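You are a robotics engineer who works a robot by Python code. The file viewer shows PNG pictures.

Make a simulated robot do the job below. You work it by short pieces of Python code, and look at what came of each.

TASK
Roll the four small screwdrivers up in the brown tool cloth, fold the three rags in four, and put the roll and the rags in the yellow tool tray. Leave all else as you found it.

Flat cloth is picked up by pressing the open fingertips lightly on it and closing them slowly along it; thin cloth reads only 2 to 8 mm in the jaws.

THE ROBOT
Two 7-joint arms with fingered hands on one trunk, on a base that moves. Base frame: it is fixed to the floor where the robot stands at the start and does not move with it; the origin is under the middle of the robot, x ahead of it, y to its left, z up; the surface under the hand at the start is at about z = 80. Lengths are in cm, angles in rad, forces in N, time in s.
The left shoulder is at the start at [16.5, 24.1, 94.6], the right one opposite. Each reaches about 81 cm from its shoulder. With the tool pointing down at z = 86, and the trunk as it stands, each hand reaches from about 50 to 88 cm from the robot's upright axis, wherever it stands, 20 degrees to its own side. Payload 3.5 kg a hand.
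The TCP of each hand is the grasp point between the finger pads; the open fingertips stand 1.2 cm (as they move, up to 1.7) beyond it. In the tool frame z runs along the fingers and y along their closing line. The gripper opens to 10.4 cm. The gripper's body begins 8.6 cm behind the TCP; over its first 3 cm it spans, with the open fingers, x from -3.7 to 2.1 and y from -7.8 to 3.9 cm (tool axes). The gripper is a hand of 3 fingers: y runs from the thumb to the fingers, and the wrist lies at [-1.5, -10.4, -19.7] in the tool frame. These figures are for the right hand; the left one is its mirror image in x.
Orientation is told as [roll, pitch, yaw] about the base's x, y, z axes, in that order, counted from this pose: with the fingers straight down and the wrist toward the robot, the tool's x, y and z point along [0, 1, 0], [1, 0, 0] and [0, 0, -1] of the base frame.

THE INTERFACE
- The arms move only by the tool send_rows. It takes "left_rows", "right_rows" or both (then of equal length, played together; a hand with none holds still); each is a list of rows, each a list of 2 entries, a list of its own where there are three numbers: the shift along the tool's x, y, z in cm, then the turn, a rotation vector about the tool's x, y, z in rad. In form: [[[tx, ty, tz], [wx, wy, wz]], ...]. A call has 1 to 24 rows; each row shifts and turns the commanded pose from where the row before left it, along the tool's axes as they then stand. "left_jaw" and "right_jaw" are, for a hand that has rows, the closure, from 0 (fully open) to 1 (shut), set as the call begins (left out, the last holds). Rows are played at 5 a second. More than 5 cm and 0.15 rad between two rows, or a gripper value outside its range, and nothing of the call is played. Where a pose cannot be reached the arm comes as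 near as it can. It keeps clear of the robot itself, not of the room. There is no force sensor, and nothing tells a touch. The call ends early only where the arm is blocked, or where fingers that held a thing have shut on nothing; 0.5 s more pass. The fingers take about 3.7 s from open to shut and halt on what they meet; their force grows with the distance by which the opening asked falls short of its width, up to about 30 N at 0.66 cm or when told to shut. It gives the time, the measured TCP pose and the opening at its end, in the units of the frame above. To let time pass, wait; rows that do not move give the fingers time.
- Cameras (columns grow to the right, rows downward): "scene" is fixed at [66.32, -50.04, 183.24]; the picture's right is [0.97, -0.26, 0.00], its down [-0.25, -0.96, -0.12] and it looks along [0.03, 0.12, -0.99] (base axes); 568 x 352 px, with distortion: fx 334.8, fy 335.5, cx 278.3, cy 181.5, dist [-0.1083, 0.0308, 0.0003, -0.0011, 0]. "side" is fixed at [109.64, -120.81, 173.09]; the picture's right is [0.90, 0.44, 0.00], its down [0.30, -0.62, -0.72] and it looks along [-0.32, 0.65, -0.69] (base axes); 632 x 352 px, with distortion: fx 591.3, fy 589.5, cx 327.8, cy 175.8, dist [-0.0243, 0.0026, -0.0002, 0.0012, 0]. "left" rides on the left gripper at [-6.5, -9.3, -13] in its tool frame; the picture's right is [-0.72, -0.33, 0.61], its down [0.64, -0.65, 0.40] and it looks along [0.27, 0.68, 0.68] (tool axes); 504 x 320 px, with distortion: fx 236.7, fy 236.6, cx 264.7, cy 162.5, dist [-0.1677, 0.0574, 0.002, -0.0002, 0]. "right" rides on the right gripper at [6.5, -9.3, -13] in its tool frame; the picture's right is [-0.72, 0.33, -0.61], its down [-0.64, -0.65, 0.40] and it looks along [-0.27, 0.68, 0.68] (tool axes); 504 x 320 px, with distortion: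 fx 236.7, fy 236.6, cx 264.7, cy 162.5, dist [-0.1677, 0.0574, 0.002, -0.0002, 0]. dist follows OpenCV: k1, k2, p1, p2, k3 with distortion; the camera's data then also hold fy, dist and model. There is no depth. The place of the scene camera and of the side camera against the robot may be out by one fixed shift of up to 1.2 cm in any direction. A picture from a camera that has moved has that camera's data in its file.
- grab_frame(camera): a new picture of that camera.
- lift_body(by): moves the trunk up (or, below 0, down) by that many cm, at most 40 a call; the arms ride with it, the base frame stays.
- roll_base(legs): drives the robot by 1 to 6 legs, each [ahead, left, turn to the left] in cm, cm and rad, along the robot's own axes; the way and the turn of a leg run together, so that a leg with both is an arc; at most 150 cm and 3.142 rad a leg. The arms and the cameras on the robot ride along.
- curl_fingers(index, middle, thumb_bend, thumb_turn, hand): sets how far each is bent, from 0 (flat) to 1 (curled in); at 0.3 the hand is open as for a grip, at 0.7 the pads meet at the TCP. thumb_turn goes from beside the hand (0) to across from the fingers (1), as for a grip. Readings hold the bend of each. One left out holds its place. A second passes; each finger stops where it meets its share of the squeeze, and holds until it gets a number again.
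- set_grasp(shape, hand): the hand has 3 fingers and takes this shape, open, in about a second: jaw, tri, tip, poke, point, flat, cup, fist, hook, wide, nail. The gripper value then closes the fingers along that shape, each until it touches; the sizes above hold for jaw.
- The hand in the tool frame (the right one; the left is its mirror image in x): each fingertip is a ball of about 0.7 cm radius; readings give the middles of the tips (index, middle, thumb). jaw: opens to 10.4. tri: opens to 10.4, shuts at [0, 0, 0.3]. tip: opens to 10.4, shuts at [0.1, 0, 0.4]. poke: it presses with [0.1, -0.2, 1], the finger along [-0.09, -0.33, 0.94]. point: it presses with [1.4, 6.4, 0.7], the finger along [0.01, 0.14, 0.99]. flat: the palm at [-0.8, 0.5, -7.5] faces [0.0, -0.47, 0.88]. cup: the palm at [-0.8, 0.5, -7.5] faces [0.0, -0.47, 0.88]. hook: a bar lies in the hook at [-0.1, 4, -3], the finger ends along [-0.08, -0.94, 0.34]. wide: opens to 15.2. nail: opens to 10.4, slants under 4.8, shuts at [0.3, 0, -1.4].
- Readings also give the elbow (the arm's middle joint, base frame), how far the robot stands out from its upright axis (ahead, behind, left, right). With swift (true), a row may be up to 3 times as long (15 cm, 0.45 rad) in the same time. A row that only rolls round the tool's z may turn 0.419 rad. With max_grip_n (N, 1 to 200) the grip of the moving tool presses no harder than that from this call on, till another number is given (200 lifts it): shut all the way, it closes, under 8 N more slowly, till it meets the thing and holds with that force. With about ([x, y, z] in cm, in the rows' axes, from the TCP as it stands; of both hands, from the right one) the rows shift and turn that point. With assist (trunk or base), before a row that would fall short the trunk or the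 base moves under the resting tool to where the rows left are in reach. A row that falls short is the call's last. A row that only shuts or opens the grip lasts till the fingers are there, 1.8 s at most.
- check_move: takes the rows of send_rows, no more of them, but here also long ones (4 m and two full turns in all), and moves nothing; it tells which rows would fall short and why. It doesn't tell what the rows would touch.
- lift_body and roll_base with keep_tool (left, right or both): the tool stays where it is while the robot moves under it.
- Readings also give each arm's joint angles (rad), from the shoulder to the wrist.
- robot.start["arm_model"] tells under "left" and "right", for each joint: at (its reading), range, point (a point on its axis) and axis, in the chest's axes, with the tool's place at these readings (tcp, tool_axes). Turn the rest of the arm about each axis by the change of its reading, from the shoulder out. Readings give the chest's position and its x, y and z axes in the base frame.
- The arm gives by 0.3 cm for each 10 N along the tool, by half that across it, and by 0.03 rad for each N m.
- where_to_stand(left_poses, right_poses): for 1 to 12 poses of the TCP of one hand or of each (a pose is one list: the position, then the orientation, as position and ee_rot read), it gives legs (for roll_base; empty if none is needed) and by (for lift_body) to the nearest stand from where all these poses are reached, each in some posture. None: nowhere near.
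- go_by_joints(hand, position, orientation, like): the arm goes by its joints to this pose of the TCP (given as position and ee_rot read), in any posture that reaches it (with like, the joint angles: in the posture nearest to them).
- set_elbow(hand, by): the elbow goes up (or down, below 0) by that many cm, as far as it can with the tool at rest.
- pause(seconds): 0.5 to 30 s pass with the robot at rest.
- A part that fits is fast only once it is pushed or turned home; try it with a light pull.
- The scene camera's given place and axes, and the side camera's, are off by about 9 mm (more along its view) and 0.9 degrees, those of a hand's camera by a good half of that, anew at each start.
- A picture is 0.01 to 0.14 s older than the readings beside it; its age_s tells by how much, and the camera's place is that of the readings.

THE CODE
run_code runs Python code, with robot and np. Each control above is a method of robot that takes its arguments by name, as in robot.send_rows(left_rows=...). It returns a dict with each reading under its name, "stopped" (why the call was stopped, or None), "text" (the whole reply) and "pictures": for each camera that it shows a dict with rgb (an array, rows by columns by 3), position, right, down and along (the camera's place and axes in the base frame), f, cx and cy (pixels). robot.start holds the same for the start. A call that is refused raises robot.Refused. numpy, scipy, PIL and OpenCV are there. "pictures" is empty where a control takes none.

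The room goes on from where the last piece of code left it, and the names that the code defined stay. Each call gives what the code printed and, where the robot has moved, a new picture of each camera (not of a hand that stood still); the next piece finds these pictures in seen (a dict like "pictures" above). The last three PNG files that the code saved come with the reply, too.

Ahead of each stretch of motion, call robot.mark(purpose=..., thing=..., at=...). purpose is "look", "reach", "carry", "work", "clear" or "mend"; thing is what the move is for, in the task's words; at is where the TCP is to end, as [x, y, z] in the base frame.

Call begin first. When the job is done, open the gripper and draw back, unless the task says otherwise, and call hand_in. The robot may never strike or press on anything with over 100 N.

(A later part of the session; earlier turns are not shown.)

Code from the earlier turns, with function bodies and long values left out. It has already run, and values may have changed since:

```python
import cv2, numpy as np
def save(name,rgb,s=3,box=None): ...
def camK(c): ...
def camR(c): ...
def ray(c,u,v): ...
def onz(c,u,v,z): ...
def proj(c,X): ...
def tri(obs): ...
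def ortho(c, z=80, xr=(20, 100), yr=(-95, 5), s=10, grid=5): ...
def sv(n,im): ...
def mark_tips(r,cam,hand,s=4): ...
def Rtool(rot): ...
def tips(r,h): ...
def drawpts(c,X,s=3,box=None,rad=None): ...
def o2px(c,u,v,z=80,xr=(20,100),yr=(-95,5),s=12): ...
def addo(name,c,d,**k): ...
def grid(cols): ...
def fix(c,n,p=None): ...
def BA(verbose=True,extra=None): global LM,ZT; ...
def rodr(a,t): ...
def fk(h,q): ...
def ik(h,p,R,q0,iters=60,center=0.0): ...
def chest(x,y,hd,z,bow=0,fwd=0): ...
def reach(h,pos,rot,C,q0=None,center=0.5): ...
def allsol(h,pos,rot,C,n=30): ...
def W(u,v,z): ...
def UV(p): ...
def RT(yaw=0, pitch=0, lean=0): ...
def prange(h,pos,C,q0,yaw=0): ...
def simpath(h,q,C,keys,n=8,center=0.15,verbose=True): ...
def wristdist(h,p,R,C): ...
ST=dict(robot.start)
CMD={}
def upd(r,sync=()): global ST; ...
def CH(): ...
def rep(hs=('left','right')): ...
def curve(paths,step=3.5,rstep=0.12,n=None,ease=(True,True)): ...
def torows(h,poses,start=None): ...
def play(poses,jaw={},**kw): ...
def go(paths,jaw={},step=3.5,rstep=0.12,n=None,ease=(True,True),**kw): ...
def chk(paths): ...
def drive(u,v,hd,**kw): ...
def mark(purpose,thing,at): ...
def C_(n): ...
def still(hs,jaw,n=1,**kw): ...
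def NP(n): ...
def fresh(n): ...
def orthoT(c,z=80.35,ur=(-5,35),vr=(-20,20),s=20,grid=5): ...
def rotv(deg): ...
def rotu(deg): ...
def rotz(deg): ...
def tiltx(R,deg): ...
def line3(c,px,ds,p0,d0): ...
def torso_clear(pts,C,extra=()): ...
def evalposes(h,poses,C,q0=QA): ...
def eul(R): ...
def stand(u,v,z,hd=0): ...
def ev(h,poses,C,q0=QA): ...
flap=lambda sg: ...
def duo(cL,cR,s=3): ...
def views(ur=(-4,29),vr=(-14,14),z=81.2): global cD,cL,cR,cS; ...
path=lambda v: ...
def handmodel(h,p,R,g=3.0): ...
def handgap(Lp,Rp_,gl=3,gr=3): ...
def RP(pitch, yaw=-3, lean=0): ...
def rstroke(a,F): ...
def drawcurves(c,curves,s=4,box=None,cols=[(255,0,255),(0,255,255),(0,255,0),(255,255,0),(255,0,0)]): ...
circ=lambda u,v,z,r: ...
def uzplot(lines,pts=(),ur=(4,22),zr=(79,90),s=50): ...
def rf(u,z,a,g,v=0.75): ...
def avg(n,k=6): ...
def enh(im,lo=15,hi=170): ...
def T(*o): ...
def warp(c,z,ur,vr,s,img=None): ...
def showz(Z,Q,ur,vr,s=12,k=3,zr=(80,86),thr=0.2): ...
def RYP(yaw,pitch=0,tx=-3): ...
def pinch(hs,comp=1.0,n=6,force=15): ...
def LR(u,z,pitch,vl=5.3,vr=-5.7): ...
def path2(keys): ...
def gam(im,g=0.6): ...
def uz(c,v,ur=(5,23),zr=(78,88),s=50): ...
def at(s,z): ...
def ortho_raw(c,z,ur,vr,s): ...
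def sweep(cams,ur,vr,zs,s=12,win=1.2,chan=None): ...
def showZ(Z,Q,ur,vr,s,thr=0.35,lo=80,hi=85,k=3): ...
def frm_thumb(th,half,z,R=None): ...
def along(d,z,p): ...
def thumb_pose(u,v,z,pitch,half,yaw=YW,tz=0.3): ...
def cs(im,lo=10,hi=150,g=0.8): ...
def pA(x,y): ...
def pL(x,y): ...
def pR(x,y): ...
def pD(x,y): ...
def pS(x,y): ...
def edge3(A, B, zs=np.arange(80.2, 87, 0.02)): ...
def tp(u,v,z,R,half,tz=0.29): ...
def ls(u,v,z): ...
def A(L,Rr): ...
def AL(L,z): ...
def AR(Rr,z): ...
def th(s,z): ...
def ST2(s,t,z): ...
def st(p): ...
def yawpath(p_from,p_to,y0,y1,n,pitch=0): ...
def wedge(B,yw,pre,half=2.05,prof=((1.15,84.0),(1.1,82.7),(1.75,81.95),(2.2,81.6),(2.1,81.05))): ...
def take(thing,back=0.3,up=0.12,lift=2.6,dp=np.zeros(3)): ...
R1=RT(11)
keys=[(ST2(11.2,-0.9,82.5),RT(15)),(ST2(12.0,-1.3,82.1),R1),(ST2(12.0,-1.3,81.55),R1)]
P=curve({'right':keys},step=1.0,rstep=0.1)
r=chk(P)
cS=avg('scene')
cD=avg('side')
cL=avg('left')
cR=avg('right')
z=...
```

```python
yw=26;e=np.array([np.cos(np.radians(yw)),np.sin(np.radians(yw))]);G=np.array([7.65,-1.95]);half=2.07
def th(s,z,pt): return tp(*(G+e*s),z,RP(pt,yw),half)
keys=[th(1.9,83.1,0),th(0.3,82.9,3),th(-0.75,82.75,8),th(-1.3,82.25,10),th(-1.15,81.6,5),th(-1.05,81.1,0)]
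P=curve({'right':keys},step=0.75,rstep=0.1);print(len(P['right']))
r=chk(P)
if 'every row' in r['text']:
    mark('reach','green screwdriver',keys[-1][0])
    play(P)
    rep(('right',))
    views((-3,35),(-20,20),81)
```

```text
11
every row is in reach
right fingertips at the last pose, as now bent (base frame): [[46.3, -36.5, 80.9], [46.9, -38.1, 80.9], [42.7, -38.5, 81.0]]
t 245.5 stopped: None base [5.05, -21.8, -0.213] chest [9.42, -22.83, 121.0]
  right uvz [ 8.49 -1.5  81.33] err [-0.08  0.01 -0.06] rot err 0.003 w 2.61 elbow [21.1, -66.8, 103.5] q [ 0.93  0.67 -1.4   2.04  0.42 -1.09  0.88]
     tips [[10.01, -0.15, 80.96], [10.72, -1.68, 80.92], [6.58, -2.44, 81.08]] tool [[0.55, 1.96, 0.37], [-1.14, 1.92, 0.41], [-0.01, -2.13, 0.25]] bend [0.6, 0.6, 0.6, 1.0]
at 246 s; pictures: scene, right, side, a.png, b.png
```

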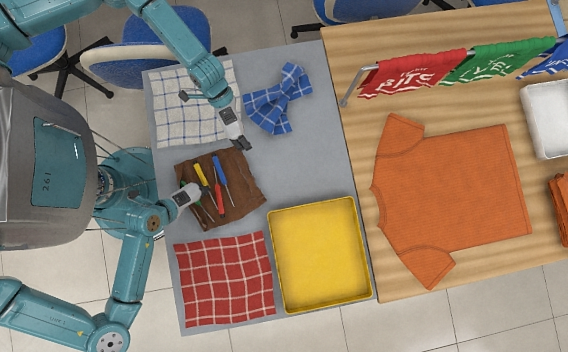

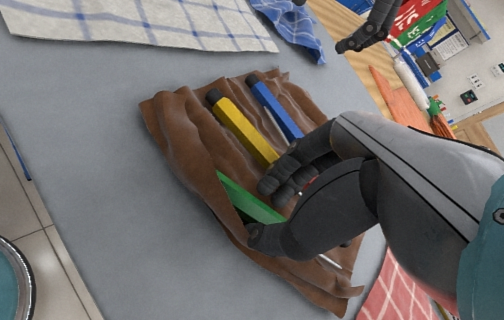

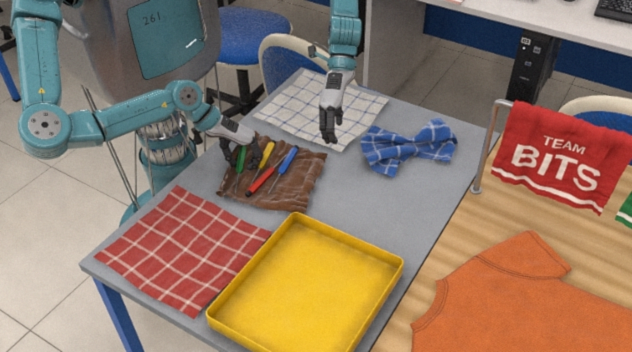

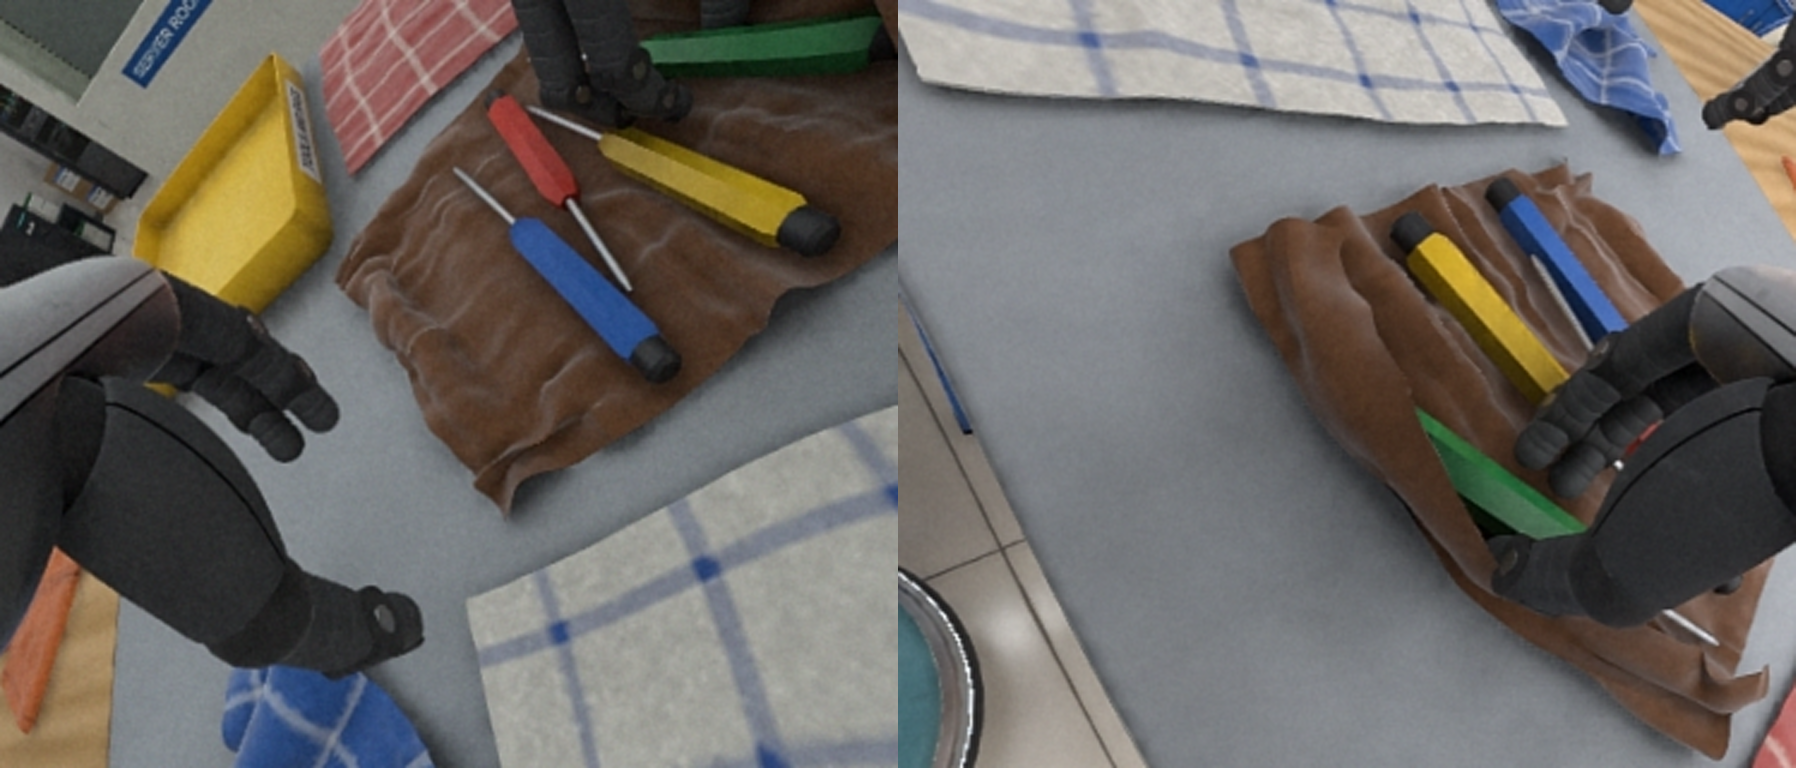

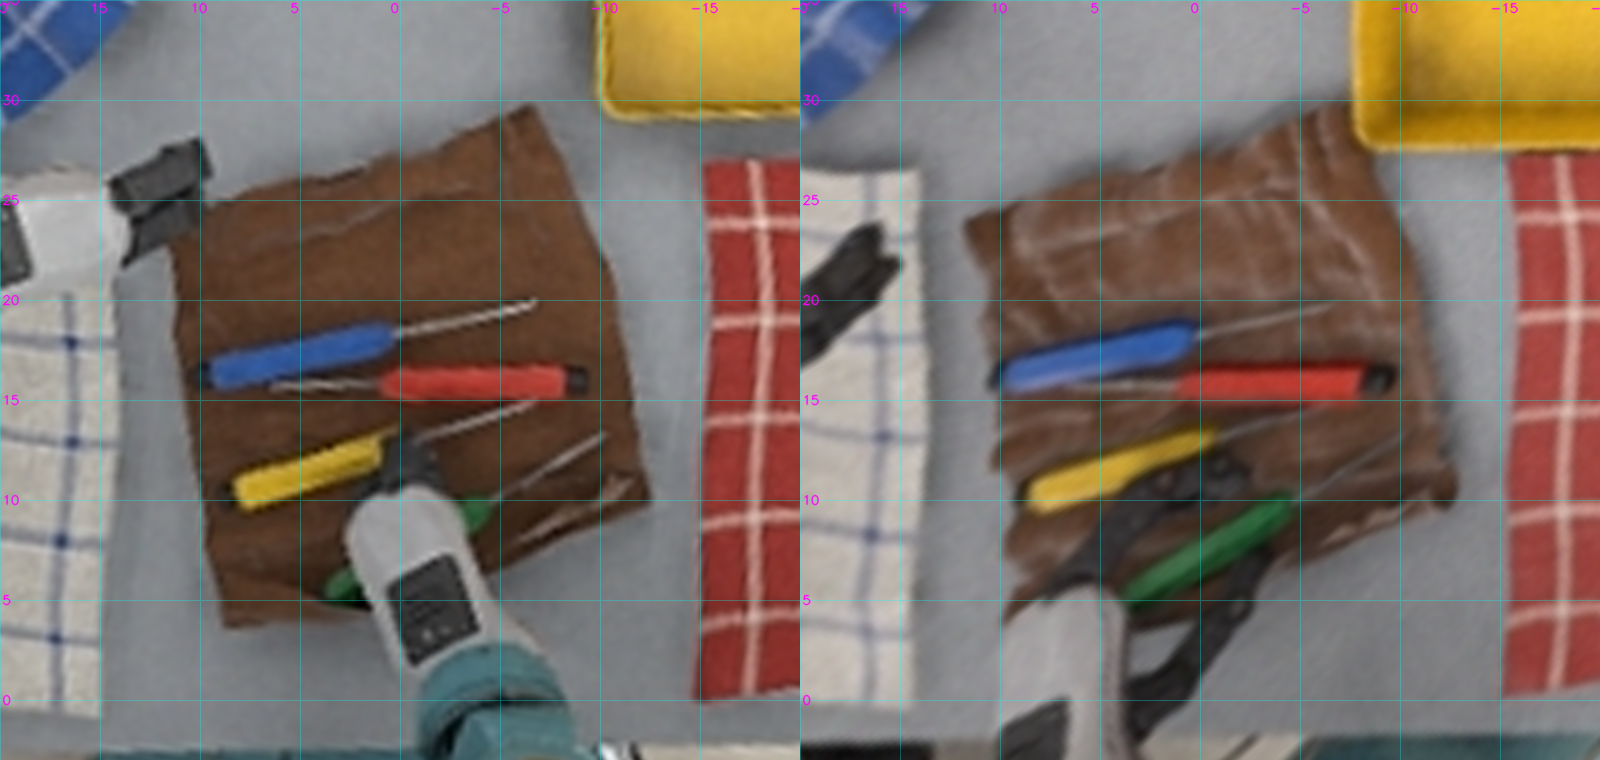

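```python
take('green screwdriver',back=0.2,up=0.1,lift=0)
p0,R0=CMD['right'];a=UV(p0)
if ST['right_grip_width']>0.8:
    R1=rotz(-8)@R0
    keys=[(W(a[0]+0.6,a[1]+0.1,a[2]+0.7),R0),(W(a[0]+1.6,a[1]+0.2,a[2]+2.0),rotz(-4)@R0),(W(a[0]+2.6,a[1]+0.2,a[2]+4.3),rotz(0)@R0)]
    mark('carry','green screwdriver',keys[-1][0])
    go({'right':keys},step=1.0)
    rep(('right',))
views((-3,35),(-20,20),81)
z=UV(np.array(ST['right_position']))[2]-0.3
sv('c.png',np.hstack([gam(orthoT(cL,z,(0,22),(-14,12),30,2)),gam(orthoT(cR,z,(0,22),(-14,12),30,2))]))
```

```text
t 247.5 stopped: None base [5.05, -21.8, -0.213] chest [9.42, -22.82, 121.0]
  right uvz [ 8.38 -1.57 81.4 ] err [-0.01  0.02 -0.09] rot err 0.003 w 1.13 elbow [21.0, -66.9, 103.5] q [ 0.93  0.68 -1.4   2.05  0.42 -1.1   0.88]
     tips [[9.23, -0.42, 80.98], [10.14, -2.01, 81.05], [7.02, -2.11, 81.02]] tool [[0.66, 1.27, 0.42], [-1.17, 1.39, 0.35], [0.11, -1.46, 0.38]] bend [0.65, 0.64, 0.66, 1.0]
t 249.4 stopped: None base [5.05, -21.8, -0.213] chest [9.41, -22.83, 121.0]
  right uvz [10.94 -1.39 85.73] err [-0.05  0.   -0.06] rot err 0.005 w 1.13 elbow [23.0, -66.7, 105.3] q [ 1.02  0.65 -1.34  2.04  0.56 -1.17  0.83]
     tips [[11.8, -0.25, 85.31], [12.7, -1.85, 85.38], [9.58, -1.93, 85.35]] tool [[0.66, 1.27, 0.42], [-1.17, 1.39, 0.35], [0.11, -1.46, 0.38]] bend [0.65, 0.64, 0.66, 1.0]
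at 249 s; pictures: scene, right, side, a.png, b.png, c.png
```

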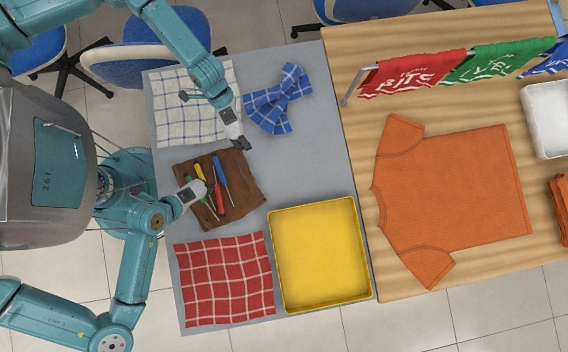

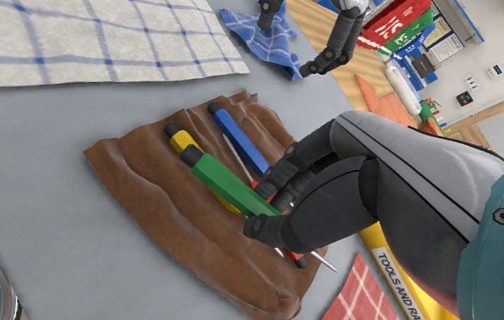

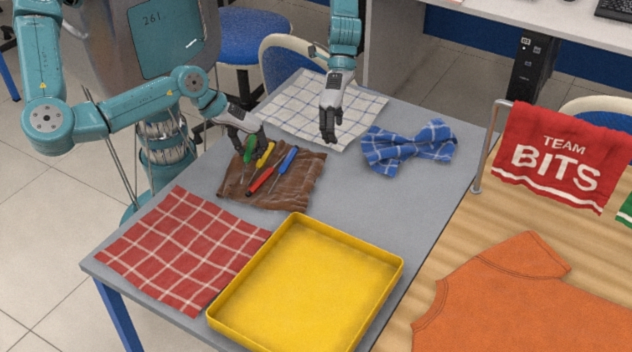

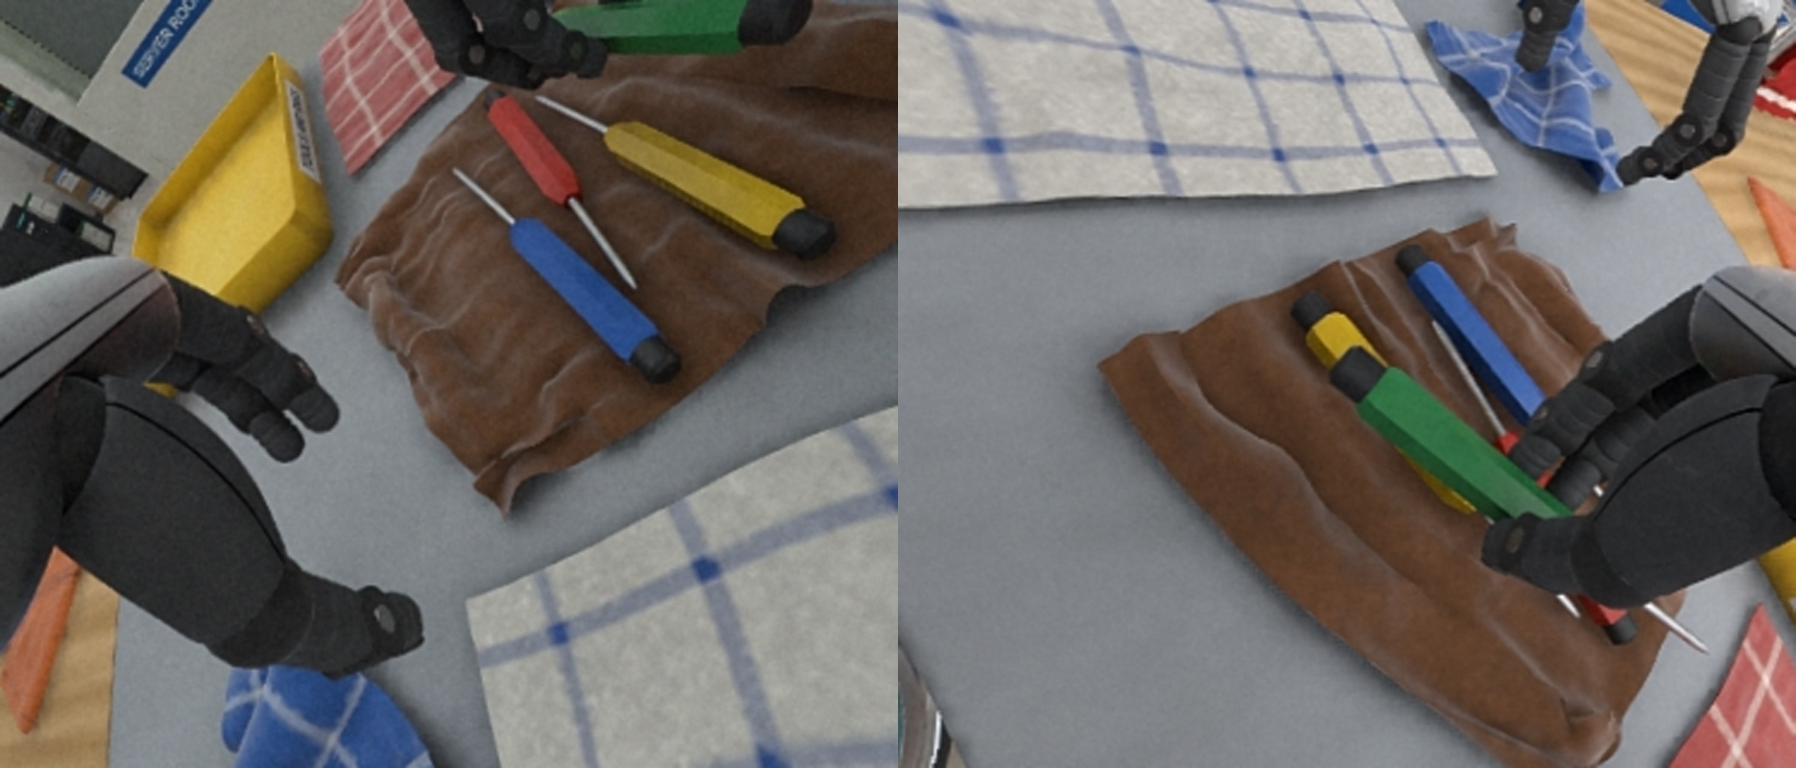

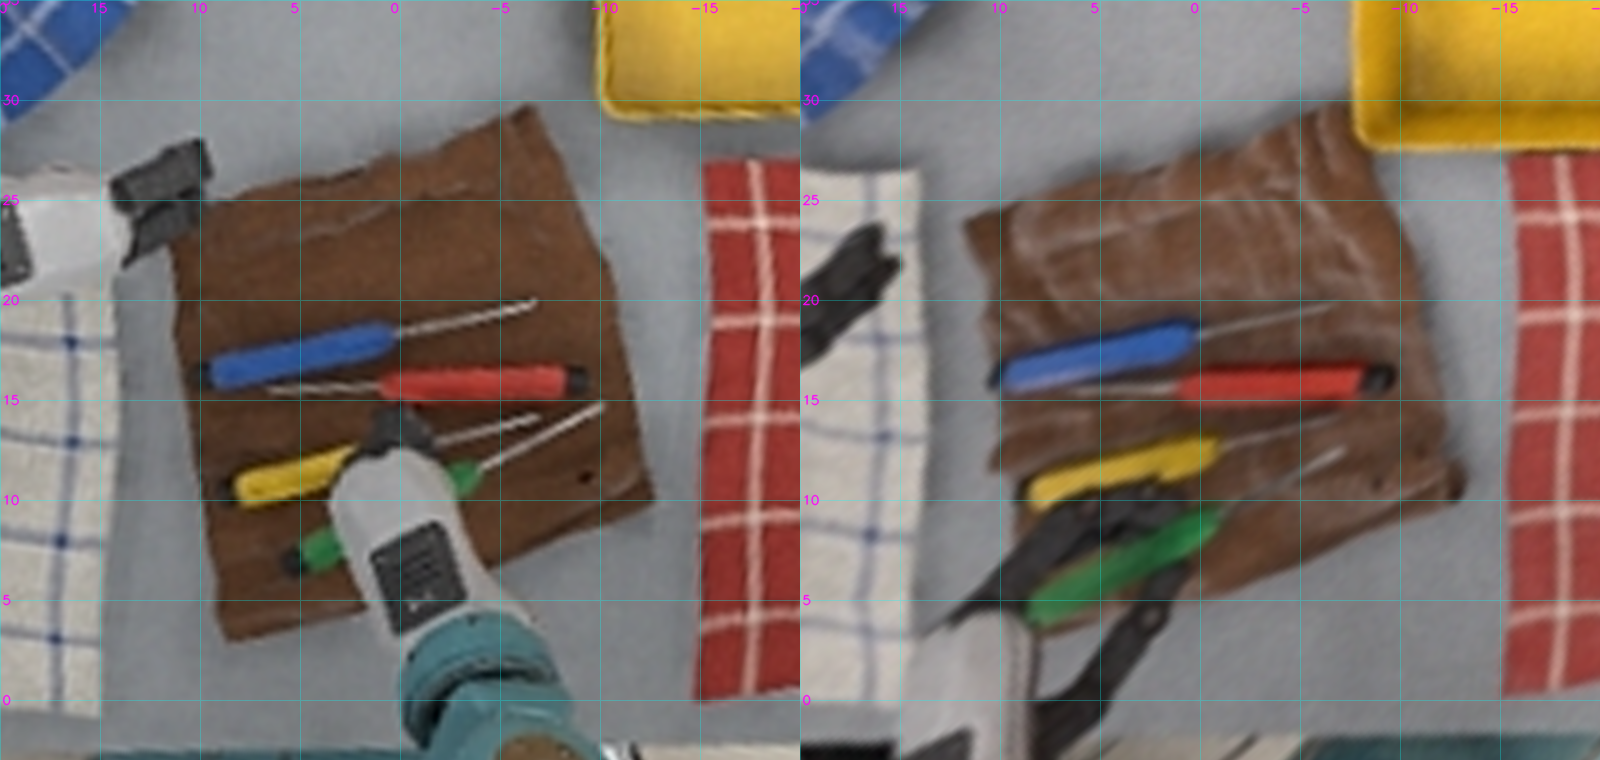

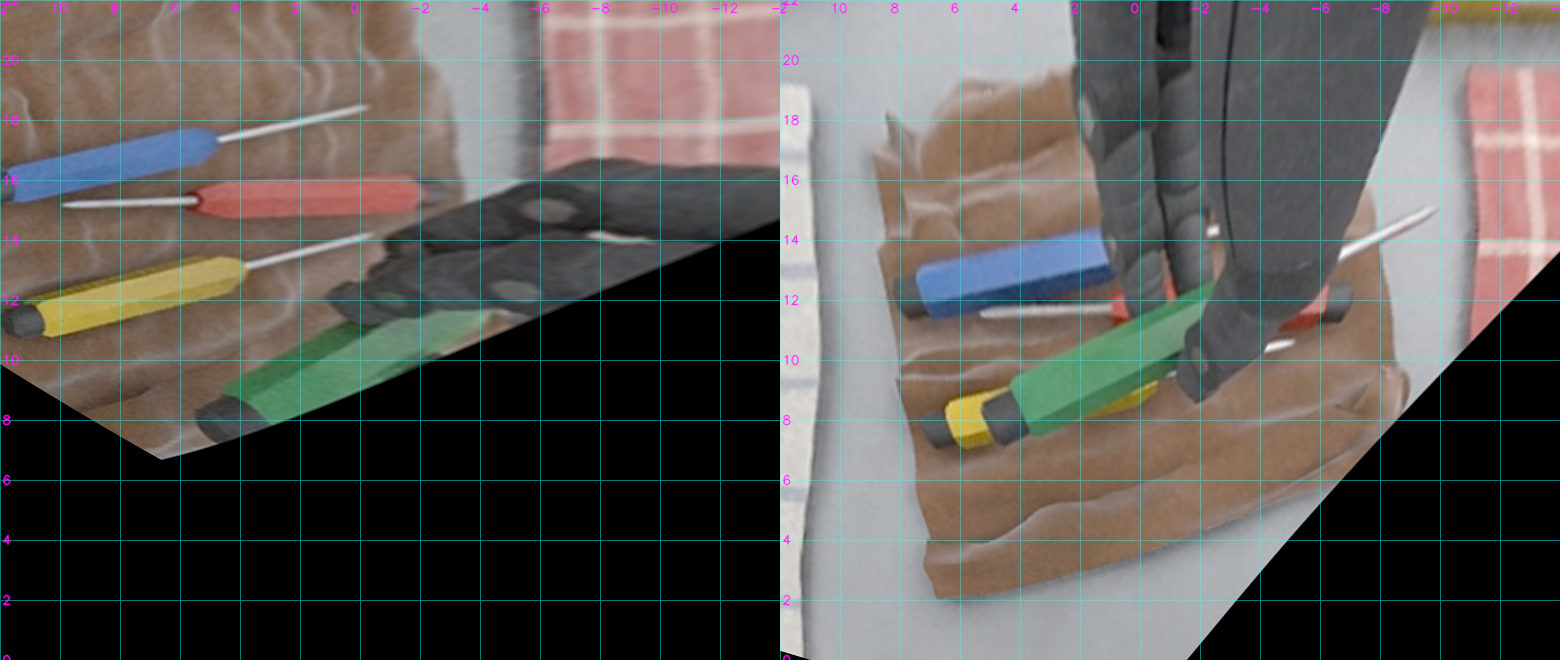

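```python
cS=avg('scene',10);cD=avg('side',10);cL=avg('left',8);cR=avg('right',8)
sv('c.png',np.vstack([np.hstack([cs(orthoT(c,81.2,(1,15),(-14,11),32,2),20,170,0.8) for c in cc]) for cc in ((cL,cR),(cS,cD))]))
save('d.png',cs(cD['rgb'],20,190,0.8),10,(205,115,335,215))
save('e.png',cs(cL['rgb'],20,170,0.8),6,(320,0,504,130))
```

```text
at 249 s; pictures: c.png, d.png, e.png
```

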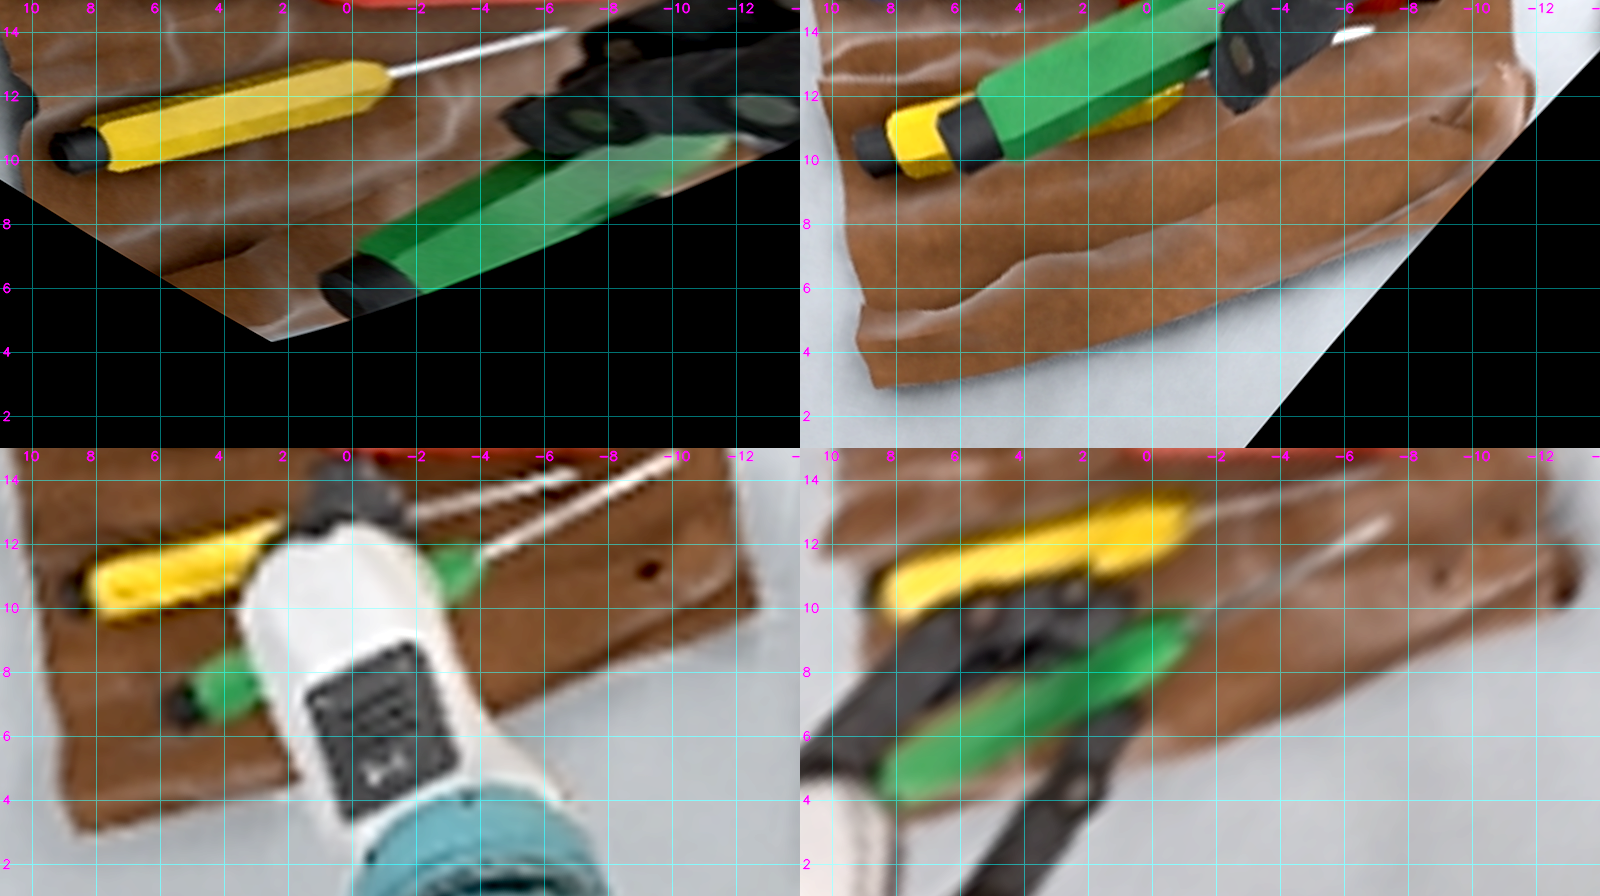

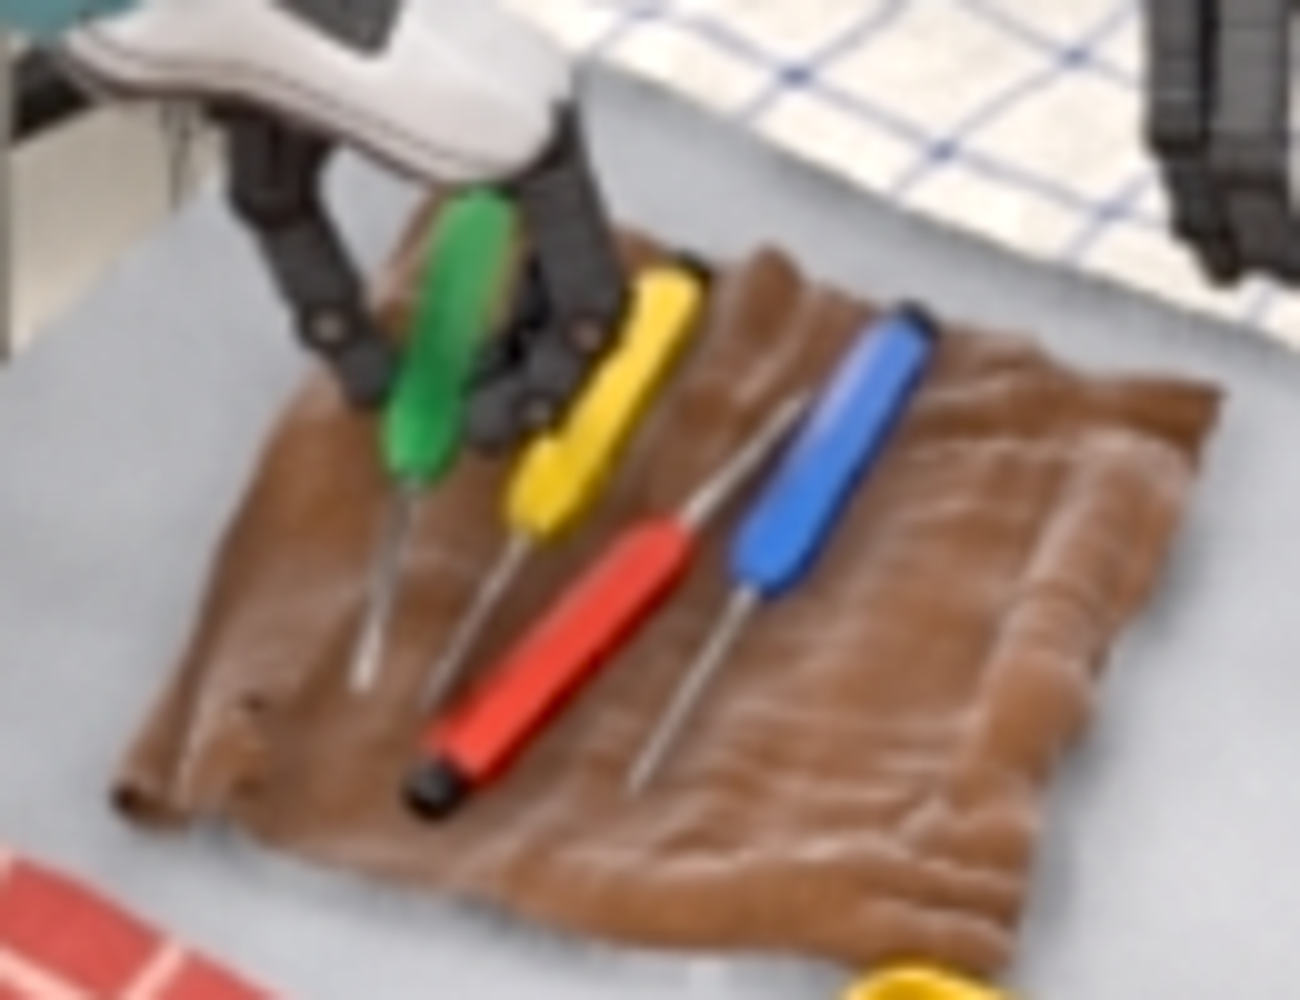

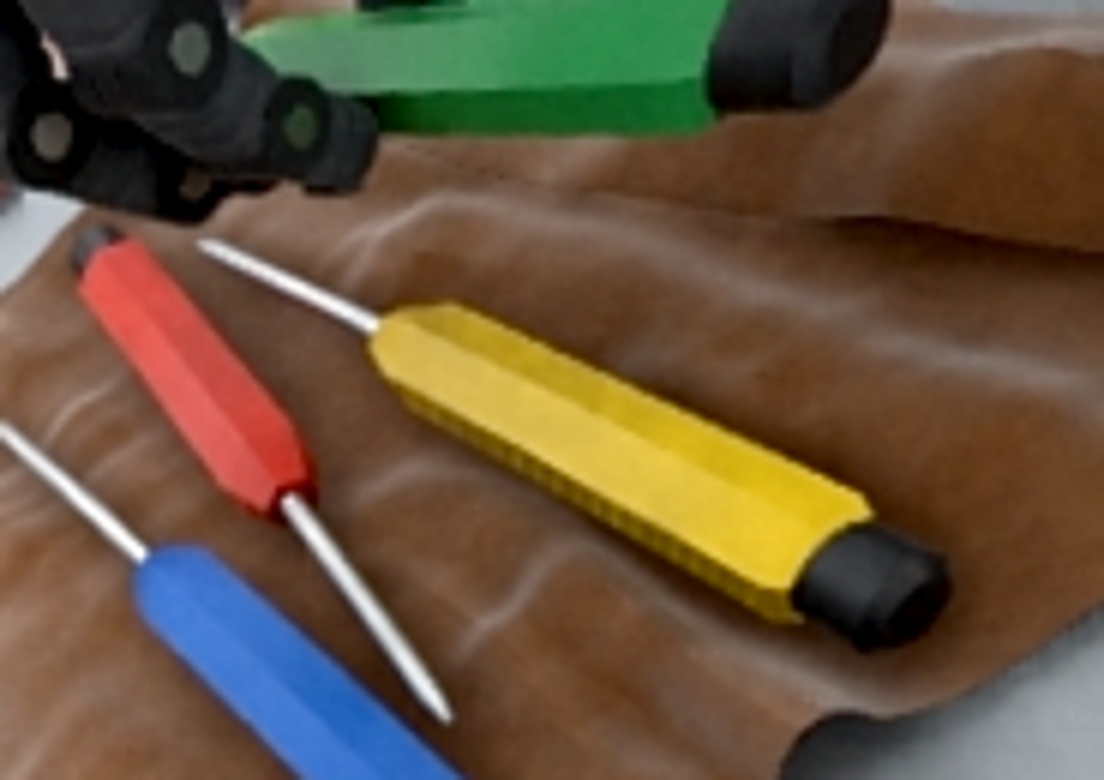

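```python
p0,R0=CMD['right'];pe=ST2(9.75,-7.0,81.75)
n=20;Pp=[]
for k in range(1,n+1):
    f=k/n;f=0.5*f+0.5*(3*f*f-2*f**3)
    g=min(1,f*1.15)
    p=p0+(pe-p0)*g*[1,1,0];p[2]=p0[2]+0.5*np.sin(np.pi*min(1,f*1.3))-1.3*max(0,(f-0.8)/0.2)**2
    Pp.append((p,RT(26+168.5*f)))
print(max(np.linalg.norm(b) for a,b in torows('right',Pp)))
n=25;Pp=[]
for k in range(1,n+1):
    f=k/n;f=0.55*f+0.45*(3*f*f-2*f**3)
    g=min(1,f*1.15)
    p=p0+(pe-p0)*g*[1,1,0];p[2]=p0[2]+0.5*np.sin(np.pi*min(1,f*1.3))-1.6*max(0,(f-0.8)/0.2)**2
    Pp.append((p,RT(26+168.5*f)))
print(max(np.linalg.norm(b) for a,b in torows('right',Pp)),[handgap(CMD['left'],k,6,3)[0] for k in Pp[::4]])
r=chk({'right':Pp[1:]}) if False else robot.check_move(right_rows=torows('right',Pp[1::2]+[Pp[-1],(pe,Pp[-1][1])]));print(r['text'])
if 'every row' in r['text'] and max(np.linalg.norm(b) for a,b in torows('right',Pp))<0.15:
    mark('carry','green screwdriver',pe)
    play({'right':Pp})
    rep(('right',))
    views((-3,35),(-20,20),81)
```

```text
0.18343737687695166
0.1440607610219414 [10.2, 10.1, 10.9, 12.3, 12.5, 9.5, 5.9]
every row is in reach
right fingertips at the last pose, as now bent (base frame): [[45.9, -41.6, 81.3], [45.5, -39.9, 81.3], [48.5, -40.6, 81.3]]
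t 255.5 stopped: None base [5.05, -21.8, -0.213] chest [9.43, -22.84, 120.96]
  right uvz [11.21 -4.2  84.09] err [-0.02  0.04 -0.1 ] rot err 0.003 w 1.13 elbow [34.6, -52.3, 111.3] q [ 1.39  0.08 -1.64  0.94  1.7  -1.88 -2.61]
     tips [[10.14, -5.16, 83.67], [9.57, -3.42, 83.75], [12.65, -3.94, 83.71]] tool [[0.66, 1.27, 0.42], [-1.17, 1.39, 0.35], [0.11, -1.46, 0.38]] bend [0.65, 0.65, 0.66, 1.0]
at 255 s; pictures: scene, right, side, a.png, b.png
```

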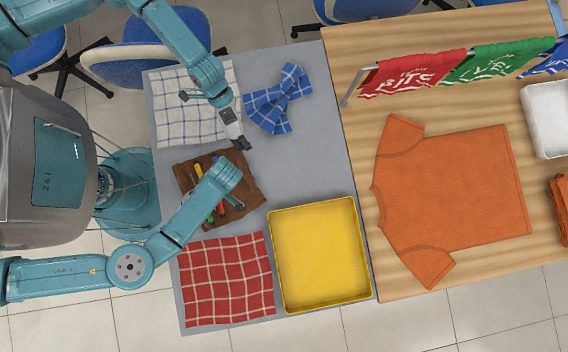

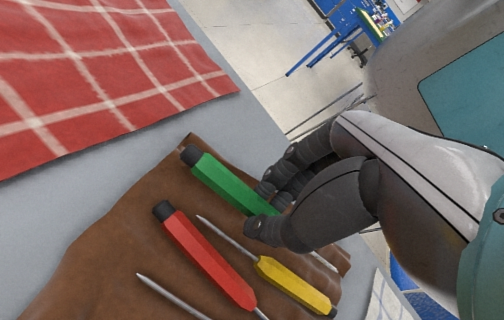

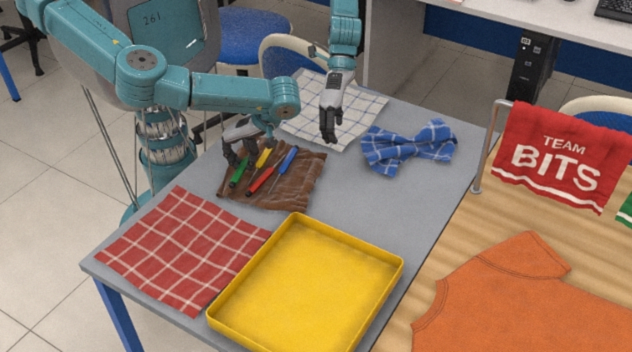

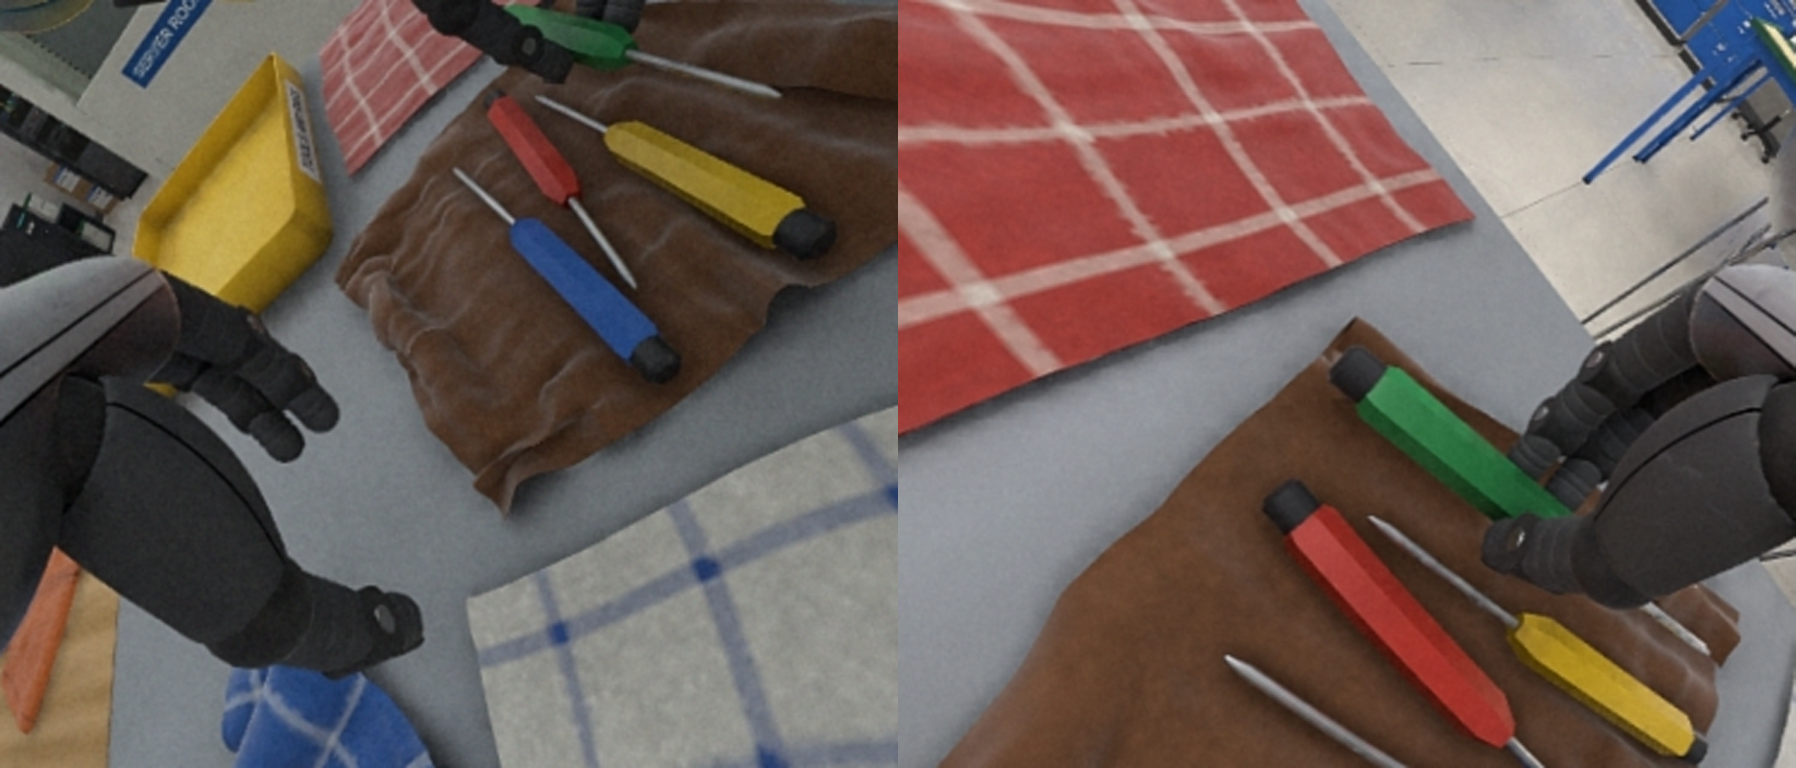

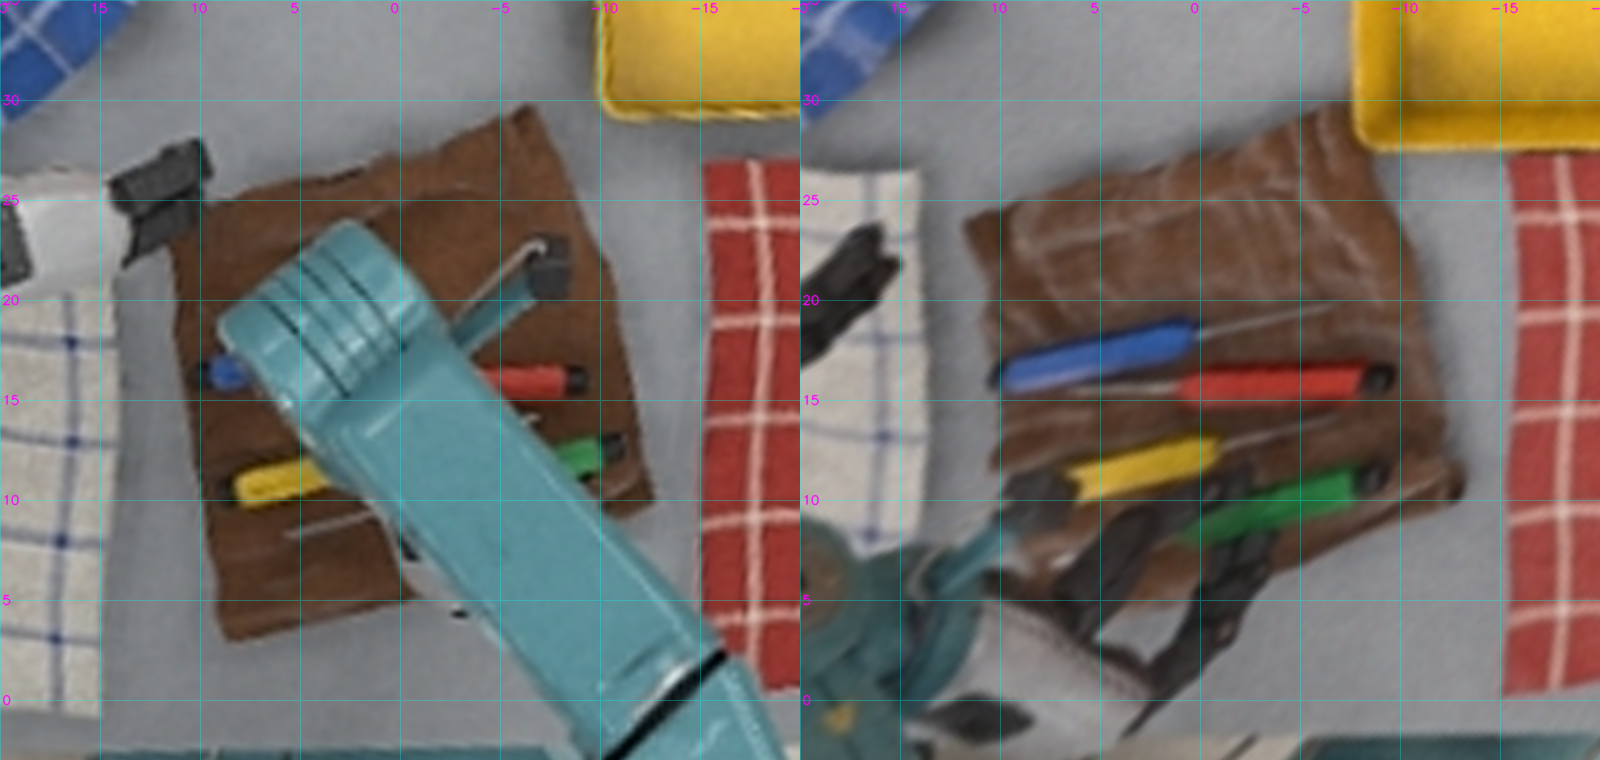

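```python
R0=CMD['right'][1]
mark('carry','green screwdriver',pe)
go({'right':[(pe,R0)]},step=0.9)
rep(('right',))
mark('clear','green screwdriver',pe+[0,0,4])
still(['right'],0.76,1)
def RC(h,pitch=0,tx=-1.3,dy=0):  # inward-facing hand in the cloth's frame
    return rotz(15+dy)@RYP(90 if h=='right' else -90,pitch,tx)
keys=[(pe+np.array([0,0,2.5]),R0),(ST2(11.5,-7.8,86),RT(175))]
go({'right':keys},step=1.6,rstep=0.14)
rep(('right',))
views((-3,35),(-20,20),81)
```

```text
t 256.7 stopped: None base [5.05, -21.8, -0.213] chest [9.43, -22.83, 120.96]
  right uvz [11.17 -4.24 81.63] err [-0.06  0.01 -0.12] rot err 0.003 w 1.13 elbow [34.4, -51.3, 110.1] q [ 1.35  0.05 -1.66  0.86  1.66 -1.85 -2.66]
     tips [[10.1, -5.19, 81.21], [9.53, -3.45, 81.29], [12.61, -3.98, 81.25]] tool [[0.66, 1.27, 0.42], [-1.17, 1.39, 0.35], [0.11, -1.46, 0.38]] bend [0.65, 0.65, 0.66, 1.0]
t 259.4 stopped: None base [5.05, -21.8, -0.213] chest [9.42, -22.83, 121.0]
  right uvz [13.07 -4.53 85.92] err [-0.05  0.03 -0.08] rot err 0.004 w 2.55 elbow [34.7, -52.9, 112.1] q [ 1.41  0.1  -1.57  0.82  1.8  -1.85 -2.41]
     tips [[11.07, -4.96, 85.54], [11.19, -3.24, 85.53], [15.15, -4.67, 85.63]] tool [[0.61, 1.96, 0.38], [-1.12, 1.99, 0.39], [-0.05, -2.08, 0.29]] bend [0.6, 0.6, 0.6, 1.0]
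at 259 s; pictures: scene, right, side, a.png, b.png
```

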